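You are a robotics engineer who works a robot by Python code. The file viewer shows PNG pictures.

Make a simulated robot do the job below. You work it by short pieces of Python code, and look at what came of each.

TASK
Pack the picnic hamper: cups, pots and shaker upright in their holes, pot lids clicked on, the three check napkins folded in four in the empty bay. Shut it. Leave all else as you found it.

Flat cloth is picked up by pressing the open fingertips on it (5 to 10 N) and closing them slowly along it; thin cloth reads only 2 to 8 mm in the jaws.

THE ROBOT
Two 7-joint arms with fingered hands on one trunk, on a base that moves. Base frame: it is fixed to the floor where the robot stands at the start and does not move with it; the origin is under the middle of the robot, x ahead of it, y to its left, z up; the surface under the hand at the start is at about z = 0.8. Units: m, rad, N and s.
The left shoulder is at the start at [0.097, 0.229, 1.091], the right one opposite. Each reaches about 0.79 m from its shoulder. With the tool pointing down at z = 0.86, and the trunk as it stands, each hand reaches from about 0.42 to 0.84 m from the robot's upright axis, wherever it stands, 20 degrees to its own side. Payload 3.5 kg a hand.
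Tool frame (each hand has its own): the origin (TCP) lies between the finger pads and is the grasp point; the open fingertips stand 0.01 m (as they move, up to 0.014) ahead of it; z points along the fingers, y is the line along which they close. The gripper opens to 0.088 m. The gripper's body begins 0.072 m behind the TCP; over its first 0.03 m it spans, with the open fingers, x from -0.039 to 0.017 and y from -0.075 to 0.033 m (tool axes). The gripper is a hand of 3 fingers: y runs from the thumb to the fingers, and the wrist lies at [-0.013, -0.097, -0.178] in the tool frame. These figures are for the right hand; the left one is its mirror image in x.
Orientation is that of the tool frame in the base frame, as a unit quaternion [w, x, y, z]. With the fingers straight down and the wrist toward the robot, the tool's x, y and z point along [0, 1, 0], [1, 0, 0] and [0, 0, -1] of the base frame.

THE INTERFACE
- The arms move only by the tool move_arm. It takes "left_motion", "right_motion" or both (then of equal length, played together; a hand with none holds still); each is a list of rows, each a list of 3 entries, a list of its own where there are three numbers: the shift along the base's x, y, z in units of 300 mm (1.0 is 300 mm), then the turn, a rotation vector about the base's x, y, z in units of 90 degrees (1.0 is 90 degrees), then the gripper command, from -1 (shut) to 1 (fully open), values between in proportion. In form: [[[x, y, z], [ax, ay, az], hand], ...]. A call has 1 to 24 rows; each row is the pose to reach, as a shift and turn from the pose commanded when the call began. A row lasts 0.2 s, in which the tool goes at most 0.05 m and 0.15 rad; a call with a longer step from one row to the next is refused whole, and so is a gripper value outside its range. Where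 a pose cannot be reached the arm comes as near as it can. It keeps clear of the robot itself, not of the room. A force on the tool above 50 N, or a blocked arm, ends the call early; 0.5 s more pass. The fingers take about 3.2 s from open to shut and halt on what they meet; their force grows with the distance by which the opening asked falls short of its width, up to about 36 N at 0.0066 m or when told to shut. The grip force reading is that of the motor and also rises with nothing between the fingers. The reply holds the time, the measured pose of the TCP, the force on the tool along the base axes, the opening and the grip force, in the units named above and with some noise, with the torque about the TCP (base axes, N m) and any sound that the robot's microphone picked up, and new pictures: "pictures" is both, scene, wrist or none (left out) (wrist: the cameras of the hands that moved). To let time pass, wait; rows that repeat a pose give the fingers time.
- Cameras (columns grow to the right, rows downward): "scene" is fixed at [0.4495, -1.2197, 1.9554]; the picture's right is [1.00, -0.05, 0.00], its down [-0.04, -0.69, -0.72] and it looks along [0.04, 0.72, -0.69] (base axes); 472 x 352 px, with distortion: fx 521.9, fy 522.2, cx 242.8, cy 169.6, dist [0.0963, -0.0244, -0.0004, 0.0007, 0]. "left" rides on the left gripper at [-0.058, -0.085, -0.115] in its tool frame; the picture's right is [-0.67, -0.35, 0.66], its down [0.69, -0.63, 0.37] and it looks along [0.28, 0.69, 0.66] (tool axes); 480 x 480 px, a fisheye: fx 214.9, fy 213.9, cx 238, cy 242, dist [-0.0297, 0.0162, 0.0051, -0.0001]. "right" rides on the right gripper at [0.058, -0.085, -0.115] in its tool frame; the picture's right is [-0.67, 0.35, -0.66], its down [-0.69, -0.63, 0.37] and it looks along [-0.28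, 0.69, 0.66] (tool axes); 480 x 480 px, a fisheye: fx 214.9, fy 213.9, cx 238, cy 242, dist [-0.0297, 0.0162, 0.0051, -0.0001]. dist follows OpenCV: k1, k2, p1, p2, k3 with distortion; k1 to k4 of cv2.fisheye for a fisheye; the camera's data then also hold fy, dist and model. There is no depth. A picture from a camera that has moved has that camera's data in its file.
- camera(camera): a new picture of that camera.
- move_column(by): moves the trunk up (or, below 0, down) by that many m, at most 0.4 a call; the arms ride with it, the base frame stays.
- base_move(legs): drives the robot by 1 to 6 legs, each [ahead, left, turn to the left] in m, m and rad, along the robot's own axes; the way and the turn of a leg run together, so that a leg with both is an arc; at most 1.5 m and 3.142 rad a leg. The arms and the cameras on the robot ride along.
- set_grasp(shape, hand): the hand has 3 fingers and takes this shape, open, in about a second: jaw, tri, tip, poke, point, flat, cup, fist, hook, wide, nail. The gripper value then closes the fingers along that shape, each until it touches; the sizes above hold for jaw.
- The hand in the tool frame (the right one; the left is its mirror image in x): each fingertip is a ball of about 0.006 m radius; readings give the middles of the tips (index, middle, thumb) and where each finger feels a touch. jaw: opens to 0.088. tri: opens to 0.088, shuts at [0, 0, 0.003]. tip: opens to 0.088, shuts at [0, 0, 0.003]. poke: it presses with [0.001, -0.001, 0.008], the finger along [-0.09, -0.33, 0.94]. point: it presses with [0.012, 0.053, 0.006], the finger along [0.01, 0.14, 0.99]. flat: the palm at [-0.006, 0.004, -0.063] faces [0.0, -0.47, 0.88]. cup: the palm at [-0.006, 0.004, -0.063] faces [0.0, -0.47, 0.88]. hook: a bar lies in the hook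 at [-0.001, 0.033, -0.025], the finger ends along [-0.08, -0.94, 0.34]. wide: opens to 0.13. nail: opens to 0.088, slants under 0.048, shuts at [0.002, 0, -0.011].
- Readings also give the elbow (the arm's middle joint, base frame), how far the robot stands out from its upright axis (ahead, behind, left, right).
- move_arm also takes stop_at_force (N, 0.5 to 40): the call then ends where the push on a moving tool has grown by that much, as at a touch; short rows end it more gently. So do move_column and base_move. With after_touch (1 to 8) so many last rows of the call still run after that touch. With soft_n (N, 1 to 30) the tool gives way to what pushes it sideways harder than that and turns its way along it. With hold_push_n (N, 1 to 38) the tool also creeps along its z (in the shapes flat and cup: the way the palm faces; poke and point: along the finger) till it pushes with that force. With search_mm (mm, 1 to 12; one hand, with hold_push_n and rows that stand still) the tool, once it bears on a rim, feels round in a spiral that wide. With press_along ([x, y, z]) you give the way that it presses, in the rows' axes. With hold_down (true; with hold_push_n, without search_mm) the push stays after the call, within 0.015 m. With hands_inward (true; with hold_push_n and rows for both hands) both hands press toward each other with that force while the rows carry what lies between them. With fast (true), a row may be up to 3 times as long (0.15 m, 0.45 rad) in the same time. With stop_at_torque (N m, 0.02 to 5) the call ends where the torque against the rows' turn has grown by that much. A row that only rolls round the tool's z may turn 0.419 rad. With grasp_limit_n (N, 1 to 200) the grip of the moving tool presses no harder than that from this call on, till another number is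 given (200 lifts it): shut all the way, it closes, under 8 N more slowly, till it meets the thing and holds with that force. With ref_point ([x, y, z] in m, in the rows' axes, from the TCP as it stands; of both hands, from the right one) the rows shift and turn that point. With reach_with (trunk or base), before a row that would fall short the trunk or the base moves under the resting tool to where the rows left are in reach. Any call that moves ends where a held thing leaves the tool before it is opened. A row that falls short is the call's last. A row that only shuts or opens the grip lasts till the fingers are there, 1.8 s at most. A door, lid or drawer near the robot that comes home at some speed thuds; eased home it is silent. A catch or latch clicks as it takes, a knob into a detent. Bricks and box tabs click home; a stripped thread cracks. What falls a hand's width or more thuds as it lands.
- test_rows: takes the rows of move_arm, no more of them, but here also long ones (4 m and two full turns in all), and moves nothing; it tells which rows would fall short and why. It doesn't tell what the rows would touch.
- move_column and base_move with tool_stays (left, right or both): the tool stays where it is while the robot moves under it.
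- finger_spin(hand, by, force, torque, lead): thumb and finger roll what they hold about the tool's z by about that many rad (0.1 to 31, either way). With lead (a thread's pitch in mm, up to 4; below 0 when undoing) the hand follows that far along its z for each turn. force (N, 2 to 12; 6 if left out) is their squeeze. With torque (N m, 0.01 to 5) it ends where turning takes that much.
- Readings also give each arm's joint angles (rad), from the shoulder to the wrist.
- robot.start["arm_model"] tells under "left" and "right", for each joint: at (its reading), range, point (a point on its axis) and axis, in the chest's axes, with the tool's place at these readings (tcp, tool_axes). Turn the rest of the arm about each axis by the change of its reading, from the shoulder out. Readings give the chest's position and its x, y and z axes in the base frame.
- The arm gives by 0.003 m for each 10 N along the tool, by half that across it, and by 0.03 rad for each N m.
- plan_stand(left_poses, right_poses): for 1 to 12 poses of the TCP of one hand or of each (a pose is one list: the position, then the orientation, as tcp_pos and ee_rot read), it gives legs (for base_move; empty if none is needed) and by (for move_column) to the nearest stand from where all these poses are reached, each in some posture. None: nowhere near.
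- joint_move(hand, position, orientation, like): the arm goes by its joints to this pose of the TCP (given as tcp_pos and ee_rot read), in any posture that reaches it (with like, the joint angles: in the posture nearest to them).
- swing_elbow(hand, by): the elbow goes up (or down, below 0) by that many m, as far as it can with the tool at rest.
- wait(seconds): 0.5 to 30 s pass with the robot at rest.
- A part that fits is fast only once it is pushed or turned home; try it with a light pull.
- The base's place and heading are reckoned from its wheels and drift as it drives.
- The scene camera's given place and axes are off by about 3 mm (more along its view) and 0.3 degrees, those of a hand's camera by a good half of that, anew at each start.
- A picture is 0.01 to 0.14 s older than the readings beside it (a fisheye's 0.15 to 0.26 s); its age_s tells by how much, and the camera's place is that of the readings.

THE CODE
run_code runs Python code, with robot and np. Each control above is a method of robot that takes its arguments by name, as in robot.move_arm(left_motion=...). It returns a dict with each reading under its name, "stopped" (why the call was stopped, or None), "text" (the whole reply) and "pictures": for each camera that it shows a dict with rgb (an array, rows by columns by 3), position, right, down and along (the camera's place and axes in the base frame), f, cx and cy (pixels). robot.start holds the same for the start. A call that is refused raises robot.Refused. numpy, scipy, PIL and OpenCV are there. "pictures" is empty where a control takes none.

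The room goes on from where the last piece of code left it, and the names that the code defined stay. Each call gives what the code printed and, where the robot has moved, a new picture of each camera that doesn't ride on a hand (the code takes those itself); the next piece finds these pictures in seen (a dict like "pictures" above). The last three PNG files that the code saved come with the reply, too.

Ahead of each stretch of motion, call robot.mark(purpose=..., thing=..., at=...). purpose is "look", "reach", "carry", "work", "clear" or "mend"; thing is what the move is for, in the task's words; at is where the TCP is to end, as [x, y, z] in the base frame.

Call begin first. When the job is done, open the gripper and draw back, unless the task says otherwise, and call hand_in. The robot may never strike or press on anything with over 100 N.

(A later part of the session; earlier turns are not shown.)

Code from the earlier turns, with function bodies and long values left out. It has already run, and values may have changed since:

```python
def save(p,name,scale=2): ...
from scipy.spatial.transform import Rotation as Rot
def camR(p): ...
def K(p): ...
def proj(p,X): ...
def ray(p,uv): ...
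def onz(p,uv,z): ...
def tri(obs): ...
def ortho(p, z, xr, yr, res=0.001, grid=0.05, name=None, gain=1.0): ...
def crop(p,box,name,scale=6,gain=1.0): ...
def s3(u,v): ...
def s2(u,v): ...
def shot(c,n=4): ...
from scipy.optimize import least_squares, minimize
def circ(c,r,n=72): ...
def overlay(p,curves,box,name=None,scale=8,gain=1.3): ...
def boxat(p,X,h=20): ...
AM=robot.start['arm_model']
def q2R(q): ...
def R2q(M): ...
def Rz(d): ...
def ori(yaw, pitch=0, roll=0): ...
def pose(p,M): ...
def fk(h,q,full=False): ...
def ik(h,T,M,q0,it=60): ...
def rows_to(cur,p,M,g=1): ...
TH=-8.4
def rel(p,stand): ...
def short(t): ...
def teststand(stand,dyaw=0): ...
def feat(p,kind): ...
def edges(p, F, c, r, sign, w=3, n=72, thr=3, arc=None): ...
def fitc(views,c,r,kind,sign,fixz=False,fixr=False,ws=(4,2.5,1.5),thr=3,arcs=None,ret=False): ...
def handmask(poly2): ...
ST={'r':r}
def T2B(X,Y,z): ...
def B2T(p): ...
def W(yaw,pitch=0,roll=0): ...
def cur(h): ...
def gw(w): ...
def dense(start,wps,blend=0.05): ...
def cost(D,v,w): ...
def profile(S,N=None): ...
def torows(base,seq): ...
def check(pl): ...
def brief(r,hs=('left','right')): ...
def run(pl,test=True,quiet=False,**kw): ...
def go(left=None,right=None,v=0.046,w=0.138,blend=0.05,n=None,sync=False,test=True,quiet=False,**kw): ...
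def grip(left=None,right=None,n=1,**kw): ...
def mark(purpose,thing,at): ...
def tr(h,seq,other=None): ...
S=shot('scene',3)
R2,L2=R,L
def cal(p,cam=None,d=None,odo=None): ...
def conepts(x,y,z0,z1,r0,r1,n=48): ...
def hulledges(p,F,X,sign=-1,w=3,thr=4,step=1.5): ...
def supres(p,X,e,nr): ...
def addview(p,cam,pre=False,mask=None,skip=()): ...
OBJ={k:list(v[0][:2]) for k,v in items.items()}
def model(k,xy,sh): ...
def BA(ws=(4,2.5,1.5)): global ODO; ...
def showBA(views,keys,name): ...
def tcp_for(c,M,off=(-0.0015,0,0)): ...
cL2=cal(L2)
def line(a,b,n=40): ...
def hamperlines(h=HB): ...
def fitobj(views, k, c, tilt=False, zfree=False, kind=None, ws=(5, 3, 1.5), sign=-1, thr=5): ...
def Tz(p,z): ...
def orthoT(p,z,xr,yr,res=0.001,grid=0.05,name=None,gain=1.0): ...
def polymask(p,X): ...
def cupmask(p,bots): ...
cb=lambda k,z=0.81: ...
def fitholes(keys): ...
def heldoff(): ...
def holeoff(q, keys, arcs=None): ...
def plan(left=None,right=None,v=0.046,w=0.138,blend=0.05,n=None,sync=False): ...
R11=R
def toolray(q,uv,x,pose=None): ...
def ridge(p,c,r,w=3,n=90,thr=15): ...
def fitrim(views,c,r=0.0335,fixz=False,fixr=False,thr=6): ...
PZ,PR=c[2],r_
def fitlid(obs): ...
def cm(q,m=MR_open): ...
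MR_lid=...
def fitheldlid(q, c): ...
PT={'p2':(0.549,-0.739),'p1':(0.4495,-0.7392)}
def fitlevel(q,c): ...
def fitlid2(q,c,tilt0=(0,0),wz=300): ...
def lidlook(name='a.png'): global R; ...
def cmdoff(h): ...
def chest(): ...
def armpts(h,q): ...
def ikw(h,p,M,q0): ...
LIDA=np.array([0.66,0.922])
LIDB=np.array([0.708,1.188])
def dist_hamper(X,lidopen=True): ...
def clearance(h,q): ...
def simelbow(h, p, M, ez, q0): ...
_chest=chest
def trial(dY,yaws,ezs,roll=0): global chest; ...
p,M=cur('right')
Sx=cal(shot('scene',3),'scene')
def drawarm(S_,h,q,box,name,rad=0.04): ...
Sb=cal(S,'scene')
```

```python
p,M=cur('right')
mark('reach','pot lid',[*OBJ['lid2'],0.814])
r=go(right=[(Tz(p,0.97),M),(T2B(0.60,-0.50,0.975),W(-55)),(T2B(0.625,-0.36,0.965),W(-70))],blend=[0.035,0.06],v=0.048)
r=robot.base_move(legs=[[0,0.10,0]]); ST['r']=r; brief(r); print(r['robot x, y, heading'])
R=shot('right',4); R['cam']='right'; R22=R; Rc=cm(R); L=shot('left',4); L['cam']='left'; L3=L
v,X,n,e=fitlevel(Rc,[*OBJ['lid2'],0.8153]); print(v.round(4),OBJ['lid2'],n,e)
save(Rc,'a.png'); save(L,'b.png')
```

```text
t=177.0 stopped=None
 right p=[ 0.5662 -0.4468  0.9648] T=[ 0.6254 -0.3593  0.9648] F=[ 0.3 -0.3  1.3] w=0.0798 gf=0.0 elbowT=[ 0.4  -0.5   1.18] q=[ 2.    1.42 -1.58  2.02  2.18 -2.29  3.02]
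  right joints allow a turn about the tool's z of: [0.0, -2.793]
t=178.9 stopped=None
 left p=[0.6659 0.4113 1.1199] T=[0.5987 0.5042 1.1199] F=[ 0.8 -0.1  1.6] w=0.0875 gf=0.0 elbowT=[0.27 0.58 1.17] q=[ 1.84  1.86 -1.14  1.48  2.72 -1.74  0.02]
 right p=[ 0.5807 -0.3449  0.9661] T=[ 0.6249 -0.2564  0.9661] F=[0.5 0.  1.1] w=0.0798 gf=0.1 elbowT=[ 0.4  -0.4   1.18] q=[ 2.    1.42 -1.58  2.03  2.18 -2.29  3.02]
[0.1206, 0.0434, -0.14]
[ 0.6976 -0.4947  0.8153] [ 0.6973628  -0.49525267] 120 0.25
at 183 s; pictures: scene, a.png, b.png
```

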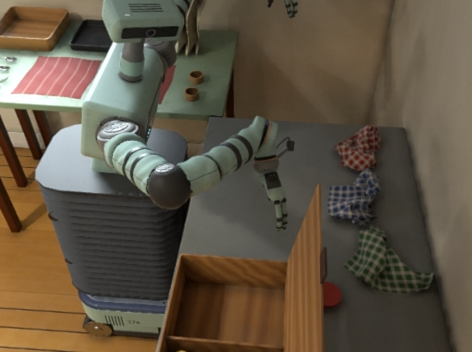

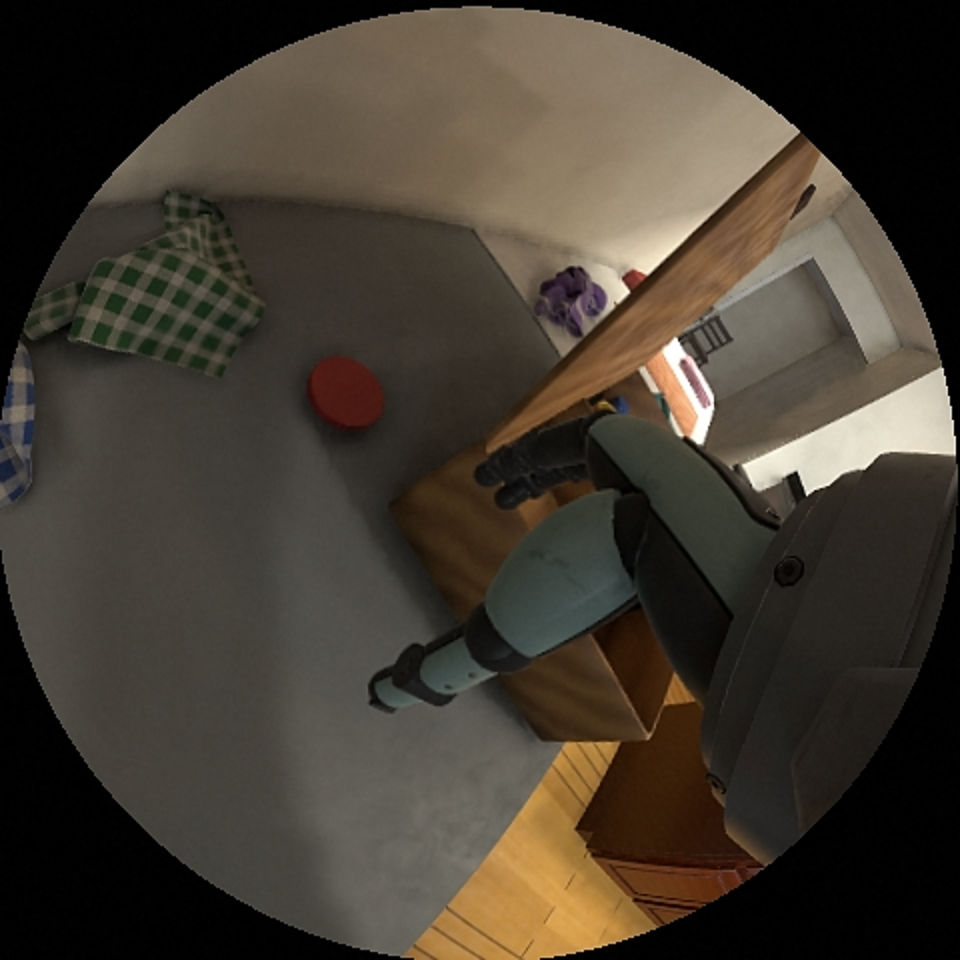

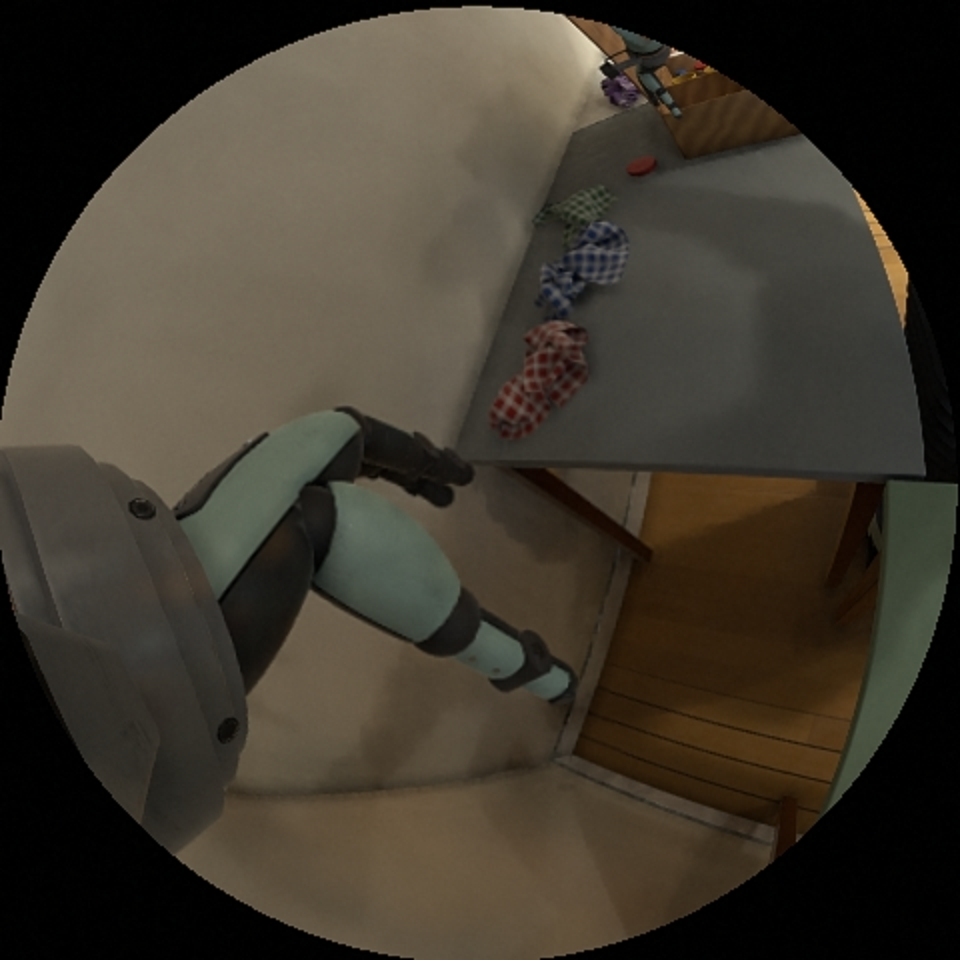

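```python
Mb=W(-88); pb=tcp_for([0.6975,-0.495,0.8142],Mb,(-0.002,0,0))
r=go(right=[(T2B(0.75,-0.28,0.92),W(-75),1.0),(Tz(pb,0.86)+T2B(0,0.02,0),Mb)],blend=0.05,v=0.04)
print(clearance('right',r['right_joint angles']))
q,e=ikw('right',pb,Mb,r['right_joint angles']); print(e,clearance('right',q))
R=shot('right',4); R['cam']='right'; R23=R; Rc=cm(R)
v,X,n,e=fitlevel(Rc,[*OBJ['lid2'],0.8153]); print(v.round(4),OBJ['lid2'],n,e)
save(Rc,'a.png')
```

```text
t=187.0 stopped=None
 right p=[ 0.7019 -0.4787  0.8589] T=[ 0.7643 -0.371   0.8589] F=[-0.3 -0.4  0.8] w=0.0798 gf=0.0 elbowT=[ 0.47 -0.34  1.09] q=[ 1.65  1.07 -1.5   1.08  1.79 -1.96  2.57]
  right joints allow a turn about the tool's z of: [0.524, -2.618]
{'upper': (0.12, 0.161), 'fore': (0.104, 0.028), 'wrist': (0.064, 0.04), 'cam': (0.165, 0.144), 'palm': (0.07, 0.058), 'fing': (0.08, 0.083), 'thumb': (0.093, 0.091)}
7.135012444810255e-05 {'upper': (0.094, 0.154), 'fore': (0.062, 0.014), 'wrist': (0.046, 0.042), 'cam': (0.15, 0.144), 'palm': (0.066, 0.064), 'fing': (0.082, 0.107), 'thumb': (0.089, 0.102)}
[ 0.6983 -0.4935  0.8153] [ 0.6973628  -0.49525267] 184 0.12
at 189 s; pictures: scene, a.png
```

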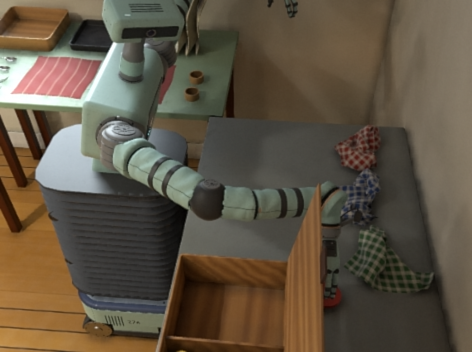

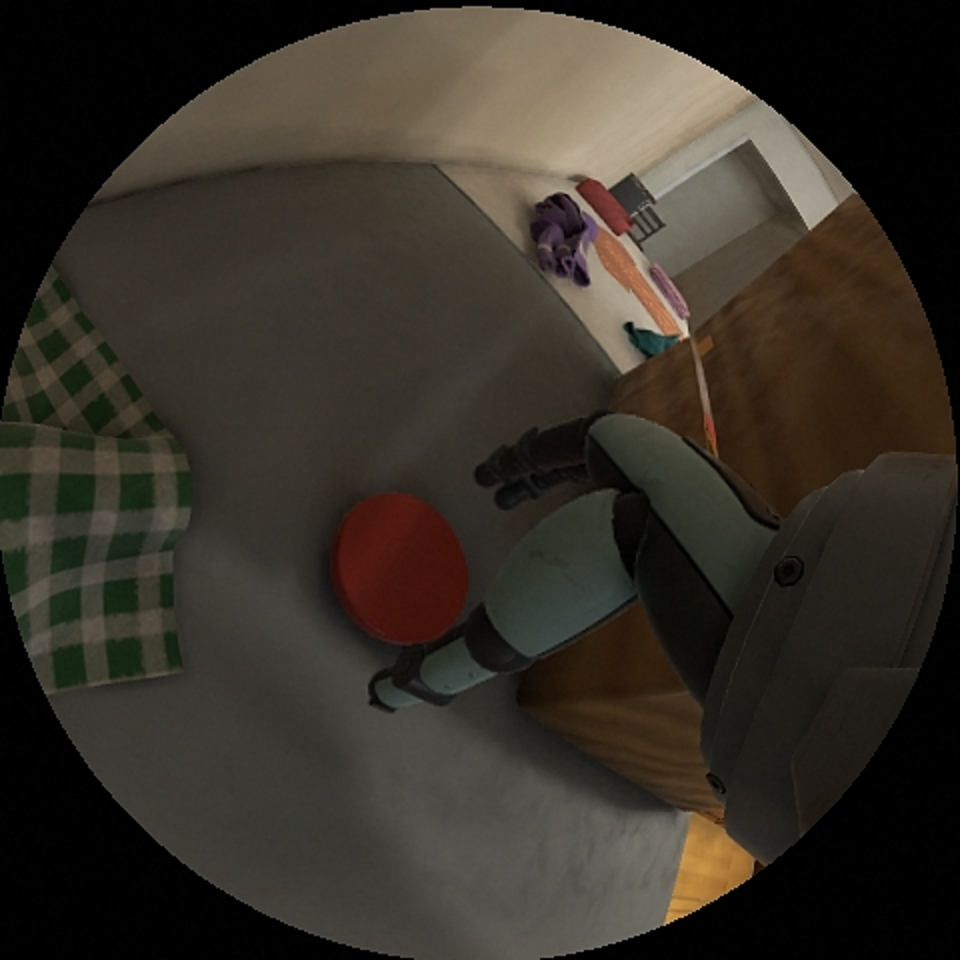

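```python
pb=tcp_for([0.6983,-0.4937,0.8140],Mb,(-0.002,0,0))
print(cmdoff('right').round(4))
r=go(right=[(Tz(pb,0.835),Mb),(pb,Mb)],v=0.012,blend=0.012,stop_at_force=6)
p,M=cur('right'); print((p-pb).round(4))
assert np.linalg.norm(p-pb)<0.004
r=grip(right=-1,grasp_limit_n=12)
print(r['right_fingertips'])
lidlook()
```

```text
[-0.0002  0.0003 -0.0001]
t=194.1 stopped=None
 right p=[ 0.7005 -0.4934  0.814 ] T=[ 0.7651 -0.3858  0.814 ] F=[-0.3  1.2 -0.3] w=0.0798 gf=0.0 elbowT=[ 0.47 -0.34  1.06] q=[ 1.57  1.04 -1.49  1.01  1.7  -1.83  2.51]
  right joints allow a turn about the tool's z of: [0.349, -2.443]
[0.0002 0.0005 0.    ]
t=196.6 stopped=None
 right p=[ 0.7    -0.4931  0.8141] T=[ 0.7645 -0.3856  0.8141] F=[-0.1  1.1  0.9] w=0.0707 gf=11.9 elbowT=[ 0.47 -0.34  1.06] q=[ 1.57  1.04 -1.49  1.02  1.7  -1.83  2.52]
  left_mean force: [0.22, -0.49, 1.84]
  right_mean force: [-0.37, 1.14, -0.12]
  right_touch: [[0.0044, 0.0355, 0.0042], [-0.0083, 0.0346, 0.0041], [-0.0004, -0.036, 0.0022]]
  right joints allow a turn about the tool's z of: [0.349, -2.443]
[[0.0046, 0.0376, 0.0045], [-0.0103, 0.0384, 0.0035], [0.0013, -0.0404, 0.0026]]
lid [ 0.7639 -0.3809  0.8243] tilt (about tool x,y) [ 4.4 -5.5 -0. ] 104 0.14 [-0.0005 -0.0046 -0.0102]
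F tool [-0.2 -1.1 -0.9]
at 197 s; pictures: scene, a.png
```

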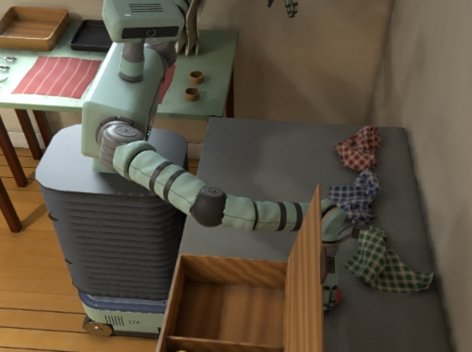

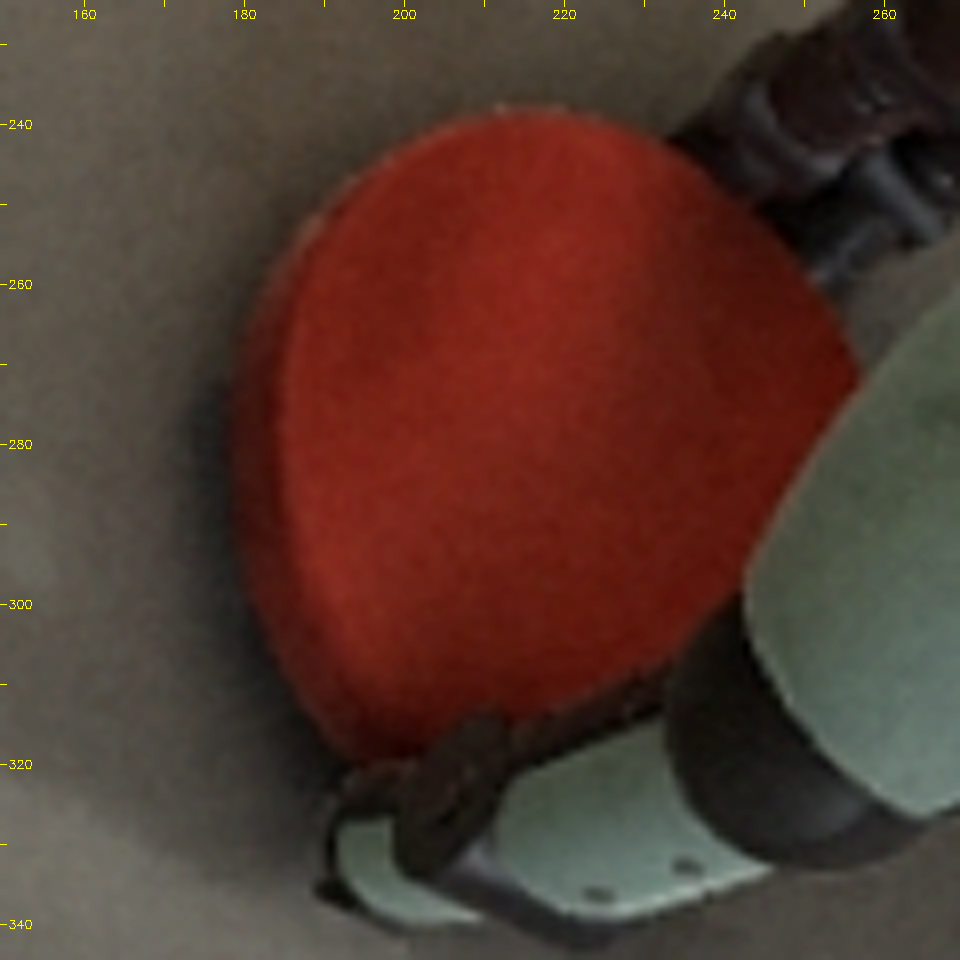

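```python
p0,M0=cur('right')
off=np.array([-0.0025,-0.0005,0])
Mh=W(-45); ph=tcp_for(T2B(*PT['p1'],0.906),Mh,off)
mark('carry','pot lid',Tz(ph,0.885))
pl=plan(right=[(Tz(p0,0.85),M0),(T2B(0.75,-0.27,0.91),W(-72)),(T2B(0.60,-0.25,0.975),W(-45)),(T2B(0.55,-0.48,0.975),W(-40)),(Tz(ph,0.965),Mh),(ph,Mh)],blend=[0.02,0.05,0.06,0.1,0.03],v=0.0495,w=0.146)
print(len(pl['right']),check(pl))
q=np.array(ST['r']['right_joint angles']); mn=9
for p_,M_,_ in pl['right'][:-4]:
    q,e=ikw('right',p_,M_,q); c=clearance('right',q); mn=min(mn,min(min(x) for x in c.values()))
print('min clearance',mn); assert mn>0.008
r=run(pl)
R=cal(shot('right',4),'right'); R24=R; R['mask']=MR_lid
p,M=cur('right')
v,X,n,e=fitlevel(R,p+[0,0,0.0012]); print('lid',B2T(v).round(4),n,e,(M.T@(v-p)).round(4))
q=dict(R); q['mask']=R['mask']|polymask(R,X)
c,r_,n,e=fitrim([q],T2B(*PT['p1'],PZ),PR,True,True,thr=3); print('rim',B2T(c).round(4),n,e)
v2,X2,n,e=fitlevel(q,T2B(0.548,-0.741,0.885)); print('other lid',B2T(v2).round(4),n,e)
overlay(R,[X[:96:2],X[192::2],circ(c,PR,48),X2[192::2]],(130,150,300,360),'a.png',5,1.6);
```

```text
20 []
min clearance 0.016
t=201.7 stopped=None
 right p=[ 0.3394 -0.7958  0.9056] T=[ 0.452  -0.7377  0.9056] F=[ 0.1  0.6 -0.3] w=0.0711 gf=11.6 elbowT=[ 0.19 -0.46  1.15] q=[ 1.81  2.13 -2.09  1.1   2.26 -0.78  0.19]
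  right_touch: [[0.0038, 0.035, 0.0032], [-0.0079, 0.034, 0.0024], [0.0006, -0.0362, 0.0015]]
  right joints allow a turn about the tool's z of: [1.745, -0.349]
lid [ 0.45   -0.7385  0.9068] 119 0.24 [-0.002  -0.0009 -0.0012]
rim [ 0.4528 -0.7375  0.8762] [27] 0.11
other lid [ 0.5516 -0.7411  0.885 ] 206 0.12
at 202 s; pictures: scene, a.png
```

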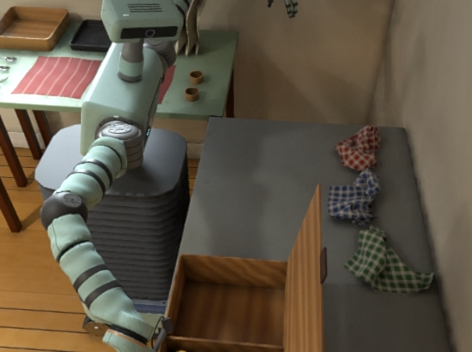

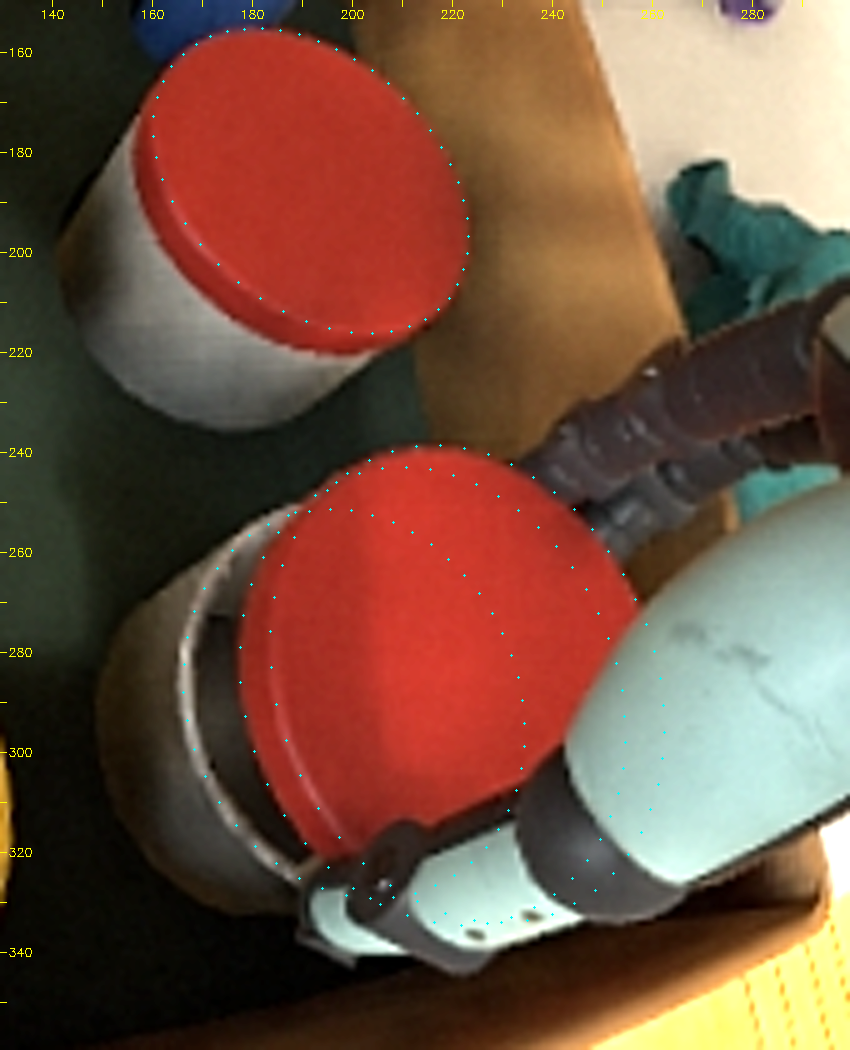

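```python
tg=p+T2B(0.0019,0.0,0)
r=go(right=[(Tz(tg,0.897),Mh),(Tz(tg,0.879),Mh)],v=0.004,blend=0.003,stop_at_force=5,grasp_limit_n=20)
lidlook()
```

```text
t=204.1 stopped=stopped in row 9 (right hand): the force on the tool changed by as much as was asked; the commanded pose now lies on the row's line, as far along as the tool got
 right p=[ 0.3417 -0.7966  0.8844] T=[ 0.4544 -0.7381  0.8844] F=[0.7 0.3 0.6] w=0.0700 gf=20.2 elbowT=[ 0.2  -0.46  1.15] q=[ 1.79  2.09 -2.17  1.11  2.3  -0.68  0.16]
  right_touch: [[0.0051, 0.0348, 0.0036], [-0.0093, 0.0335, 0.0028], [-0.0017, -0.0356, 0.0018]]
  right joints allow a turn about the tool's z of: [0.0, -0.349]
  stopped in row 9 (right hand): the force on the tool changed by as much as was asked; the commanded pose now lies on the row's line, as far along as the tool got
lid [ 0.4525 -0.7403  0.8844] tilt (about tool x,y) [ 0.7  1.4 -0. ] 117 0.11 [-0.0029  0.0002  0.    ]
F tool [ 0.7  0.2 -0.6]
at 204 s; pictures: scene, a.png
```

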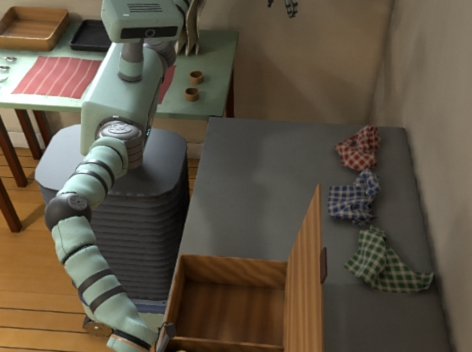

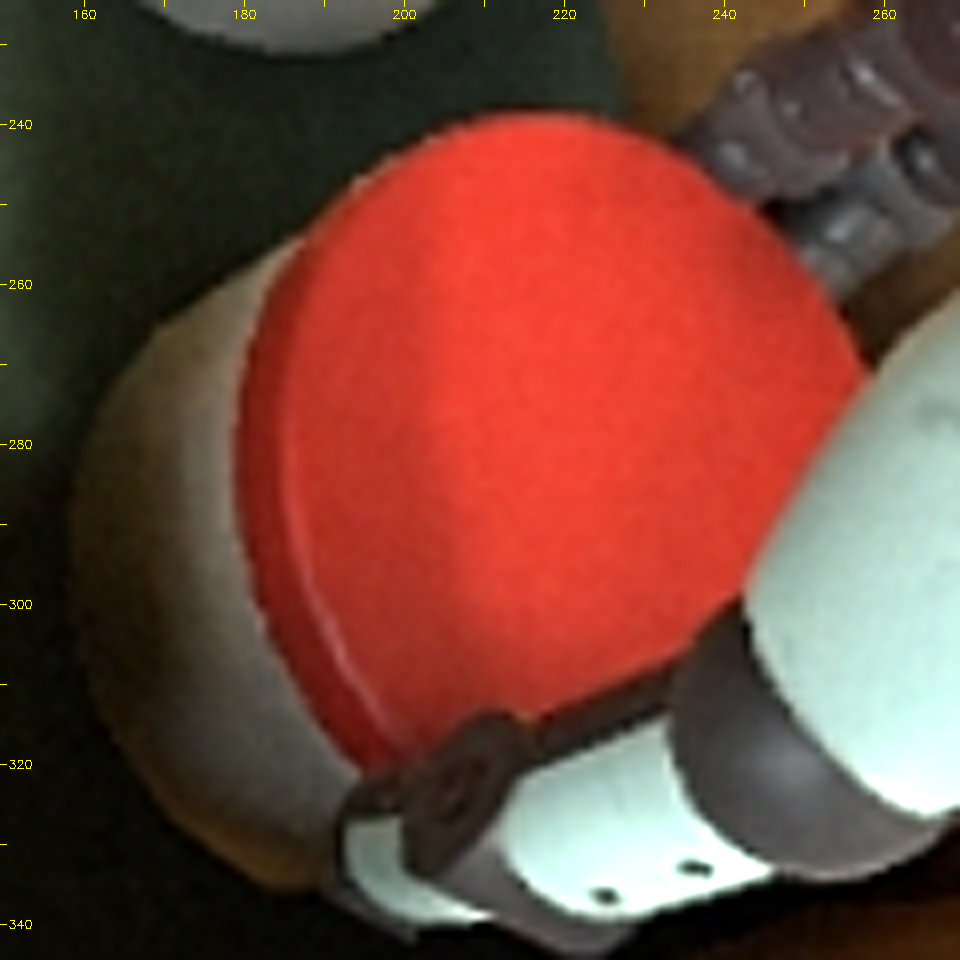

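```python
p,M=cur('right')
mark('work','pot lid',p)
r=grip(right=-1,grasp_limit_n=36)
r=run({'right':[(p,M,-1)]*12},test=False,hold_push_n=30)
print(cmdoff('right').round(4))
lidlook()
```

```text
t=204.6 stopped=None
 right p=[ 0.3416 -0.796   0.8843] T=[ 0.4542 -0.7376  0.8843] F=[0.6 0.3 1.6] w=0.0696 gf=36.1 elbowT=[ 0.2  -0.46  1.15] q=[ 1.79  2.1  -2.17  1.11  2.29 -0.67  0.16]
  left_mean force: [1.62, -0.64, 1.53]
  right_mean force: [0.58, 0.24, 1.23]
  right_touch: [[0.0045, 0.0343, 0.0038], [-0.0099, 0.0349, 0.0027], [0.0003, -0.0355, 0.0021]]
  right joints allow a turn about the tool's z of: [0.0, -0.349]
t=207.3 stopped=None
 right p=[ 0.3425 -0.7944  0.8744] T=[ 0.4549 -0.7358  0.8744] F=[ 1.   1.3 23.2] w=0.0651 gf=36.5 elbowT=[ 0.21 -0.46  1.14] q=[ 1.79  2.06 -2.24  1.1   2.36 -0.61  0.1 ]
  left_mean force: [1.03, -0.41, 0.84]
  right_mean force: [0.4, 0.01, 23.04]
  right_touch: [[0.0047, 0.0357, 0.0021], [-0.0098, 0.0344, 0.0018], [0.0003, -0.0345, -0.0012]]
  right joints allow a turn about the tool's z of: [0.0, 0.0]
  heard: snap
[-0.0015 -0.0027 -0.0115]
lid [ 0.4527 -0.7408  0.8806] tilt (about tool x,y) [-0.3  2.5  0. ] 109 0.11 [-0.0051  0.0021 -0.0062]
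F tool [  1.5  -0.2 -23.2]
at 207 s; pictures: scene, a.png
```

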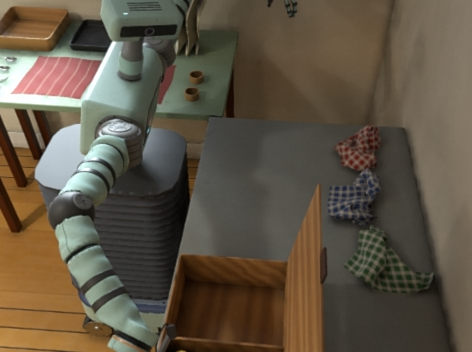

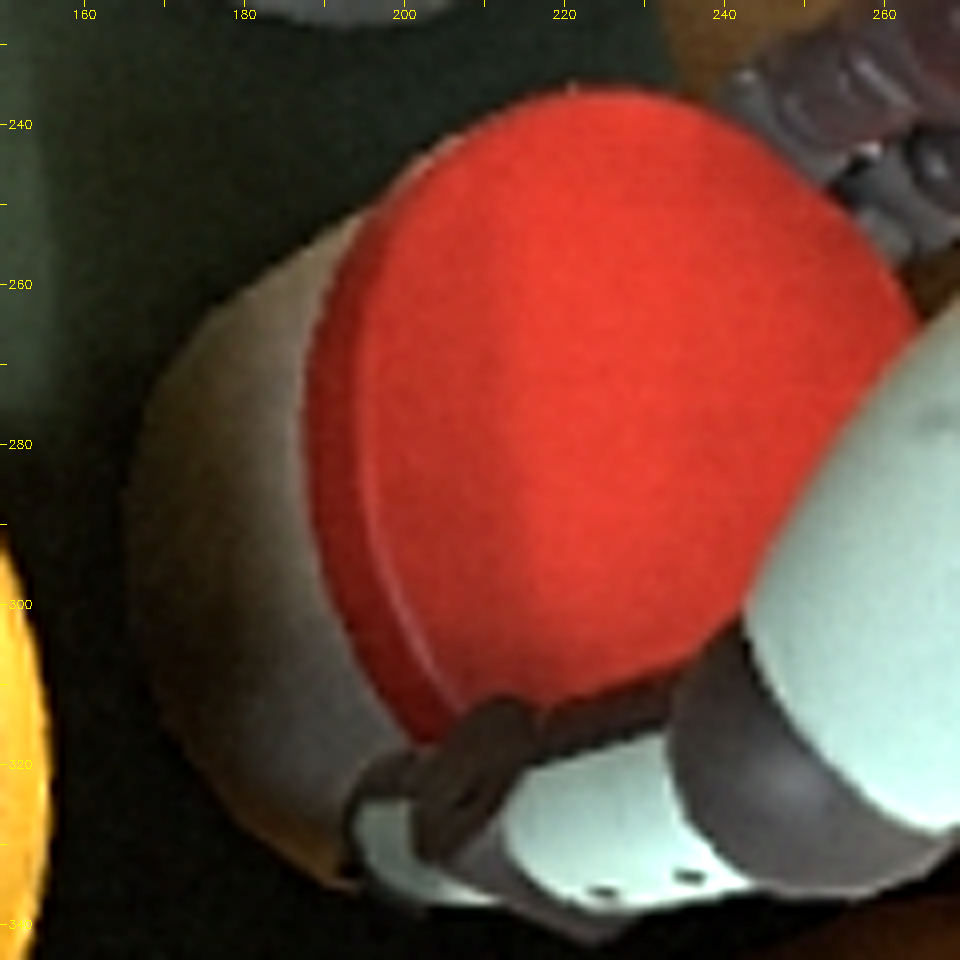

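```python
CO={'left':np.zeros(3),'right':np.zeros(3)}
def sync(h):
    o=cmdoff(h); return o
def go_cmd(h,wps,**kw):
    # like go, but starting from the commanded pose (after a press)
    o=cmdoff(h); ST['r']=dict(ST['r']); ST['r'][h+'_tcp_pos']=list(np.array(ST['r'][h+'_tcp_pos'])+o)
    return go(**{h:wps},**kw)
p,M=cur('right')
mark('clear','pot lid',Tz(p,0.96))
r=go_cmd('right',[(p+[0,-0.001,0.002],M)],v=0.008,grasp_limit_n=15)
r=grip(right=1.0)
print(cmdoff('right').round(4))
Sx=cal(shot('scene',8),'scene'); SN0=Sx
crop(Sx,(315,115,445,305),'a.png',7,1.6)
crop(cal(R11),(90,35,290,235),'b.png',6,1.6)
crop(cal(L2),(220,90,330,260),'c.png',7,1.8);
```

```text
t=209.0 stopped=None
 right p=[ 0.3428 -0.7954  0.8767] T=[ 0.4553 -0.7368  0.8767] F=[0.5 1.1 1. ] w=0.0686 gf=15.8 elbowT=[ 0.2  -0.46  1.15] q=[ 1.78  2.09 -2.19  1.12  2.31 -0.64  0.14]
  right_touch: [[0.005, 0.0351, 0.0009], [-0.0086, 0.0349, 0.0023], [-0.0004, -0.0352, -0.0008]]
  right joints allow a turn about the tool's z of: [0.0, 0.0]
t=210.5 stopped=None
 right p=[ 0.3429 -0.7955  0.876 ] T=[ 0.4554 -0.7369  0.876 ] F=[0.2 0.8 0.3] w=0.0875 gf=0.1 elbowT=[ 0.2  -0.46  1.15] q=[ 1.78  2.08 -2.19  1.12  2.32 -0.64  0.14]
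  left_mean force: [1.13, 0.84, 0.74]
  right_mean force: [0.3, 0.96, 0.59]
  right joints allow a turn about the tool's z of: [0.0, 0.0]
[-0.0003  0.0001  0.0001]
at 211 s; pictures: scene, a.png, b.png, c.png
```

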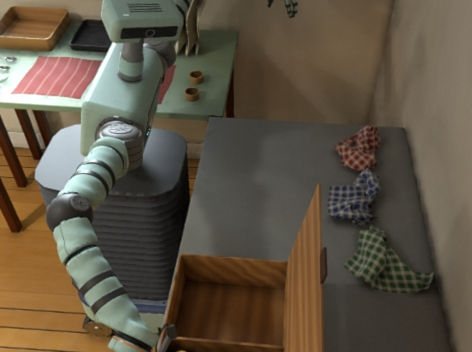

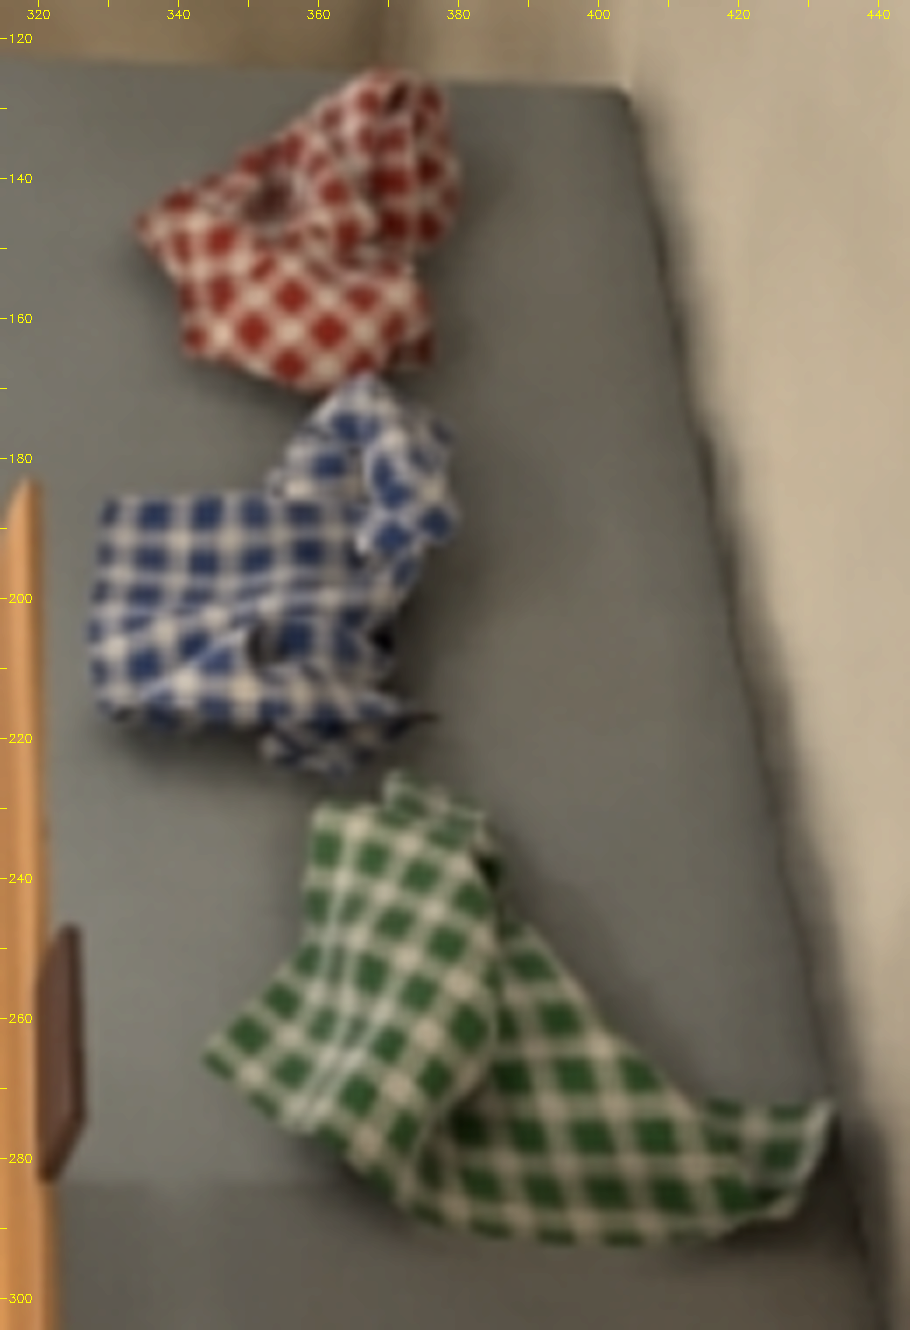

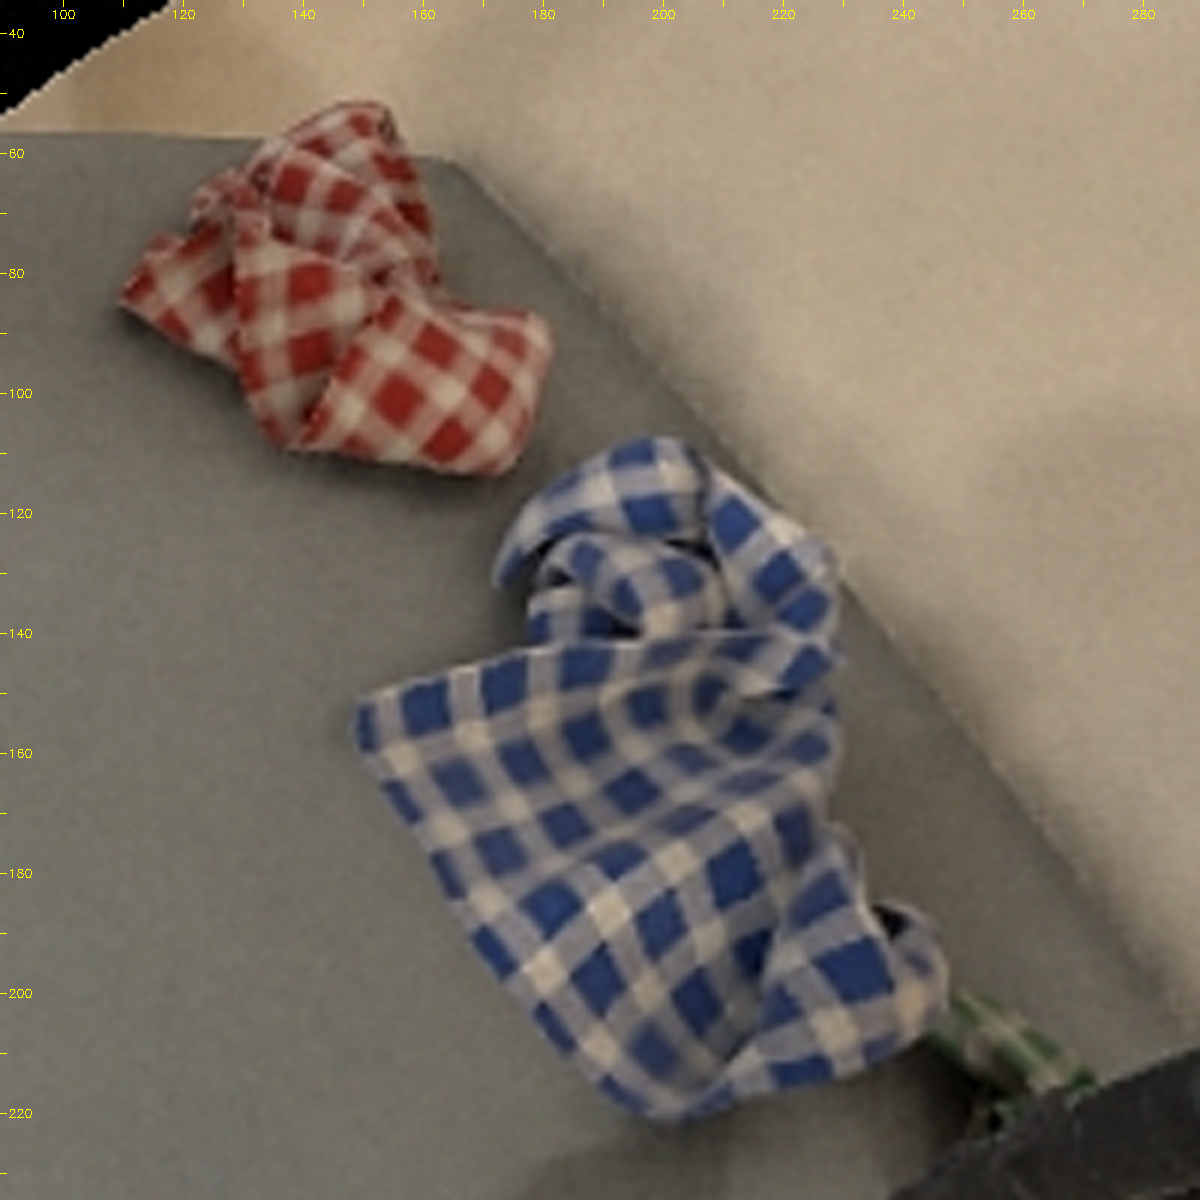

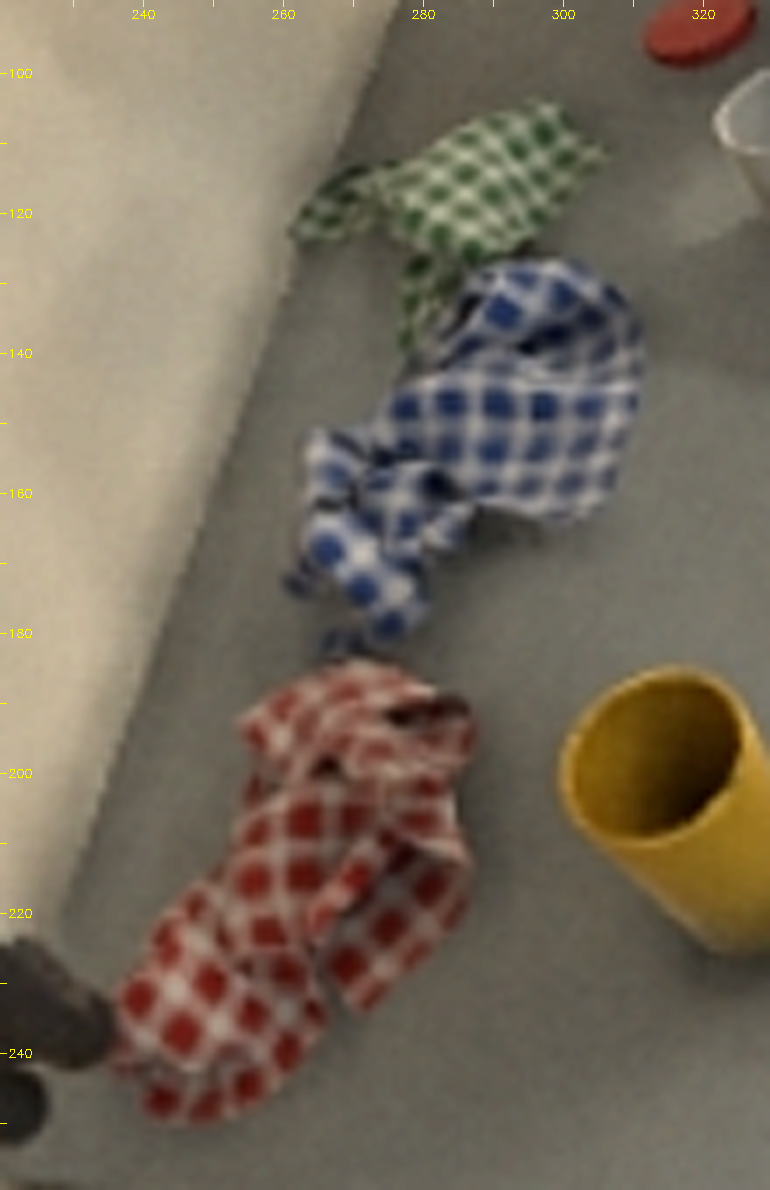

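```python
cR11=cal(R11); cL3=cal(L3)
X,e=tri([(cR11,(148.5,152)),(SN0,(329.3,185.3)),(cL2,(304.5,163.5))]); print('blue corner',B2T(X).round(4),e); cblue=X
X,e=tri([(cal(R22),(110.5,188)),(SN0,(343.5,265)),(cal(R23),(91,335))]); print('green corner',B2T(X).round(4),e); cgreen=X
print('blue 2nd?',B2T(onz(SN0,(376,217),0.81)))
p,M=cur('right')
def dirT(a): return T2B(np.cos(np.radians(a)),np.sin(np.radians(a)),0)
pl_=Tz(cblue+dirT(-45)*0.03,0.875)
mark('reach','blue napkin',Tz(pl_,0.81))
pl=plan(left=[(T2B(0.72,0.22,1.0),W(-45),gw(0.06)),(Tz(pl_,0.92),W(-45),gw(0.034)),(pl_,W(-45))],right=[(Tz(p,0.97),M),(T2B(0.57,-0.42,0.985),W(-5)),(T2B(0.63,-0.22,0.98),W(25),gw(0.05)),(T2B(0.74,-0.21,0.96),W(35),gw(0.034))],blend=0.06,v=0.048)
print(len(pl['left']),check(pl))
q=np.array(ST['r']['right_joint angles']); mn=[]
for p_,M_,_ in pl['right'][4:]:
    q,e=ikw('right',p_,M_,q); c=clearance('right',q); mn.append(min(min(x) for x in c.values()))
print(mn)
```

```text
blue corner [ 7.841e-01 -7.000e-04  8.077e-01] [0.0009, 0.0006, 0.0008]
green corner [ 0.8109 -0.2895  0.8037] [0.0013, 0.0013, 0.0015]
blue 2nd? [ 0.91218214 -0.11855829  0.81      ]
17 []
[0.034, 0.036, 0.039, 0.041, 0.036, 0.021, 0.011, 0.048, 0.085, 0.087, 0.077, 0.054, 0.045]
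at 211 s; pictures: scene
```

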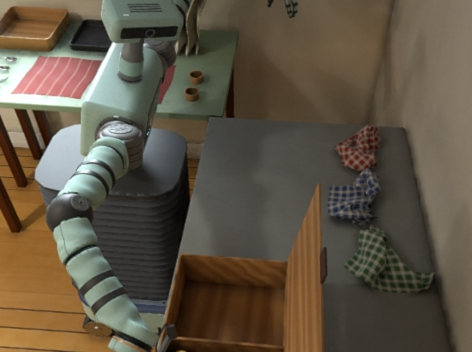

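```python
r=go(left=[(T2B(0.72,0.22,1.0),W(-45),gw(0.06)),(Tz(pl_,0.92),W(-45),gw(0.034)),(pl_,W(-45))],right=[(Tz(p,0.975),M),(T2B(0.555,-0.42,0.99),W(-5)),(T2B(0.62,-0.20,0.985),W(25),gw(0.05)),(T2B(0.73,-0.20,0.96),W(35),gw(0.034))],blend=0.06,v=0.048,grasp_limit_n=200)
def look(n=4,names=('a.png','b.png','c.png'),sbox=(200,95,445,305),gain=1.5):
    global Sx,Lx,Rx
    Sx=cal(shot('scene',n),'scene'); Lx=cal(shot('left',n),'left'); Rx=cal(shot('right',n),'right')
    crop(Sx,sbox,names[0],5,gain); crop(Lx,(0,0,480,480),names[1],2,gain); crop(Rx,(0,0,480,480),names[2],2,gain)
    HIST.append((Sx,Lx,Rx,dict(ST['r'])))
HIST=[]
look()
```

```text
t=215.4 stopped=None
 left p=[ 0.7935 -0.1377  0.8743] T=[ 0.8051 -0.0203  0.8743] F=[2.  0.6 1.3] w=0.0329 gf=0.2 elbowT=[0.52 0.24 1.07] q=[ 1.82  0.27 -1.32  0.69  1.86 -1.03  0.28]
 right p=[ 0.6925 -0.3048  0.9595] T=[ 0.7296 -0.2004  0.9595] F=[-1.6 -0.1  0.4] w=0.0333 gf=0.0 elbowT=[ 0.4  -0.4   1.14] q=[ 1.77  1.41 -1.4   1.62  2.09 -1.04  0.26]
  left joints allow a turn about the tool's z of: [0.175, -1.047]
  right joints allow a turn about the tool's z of: [2.443, -1.222]
at 215 s; pictures: scene, a.png, b.png, c.png
```

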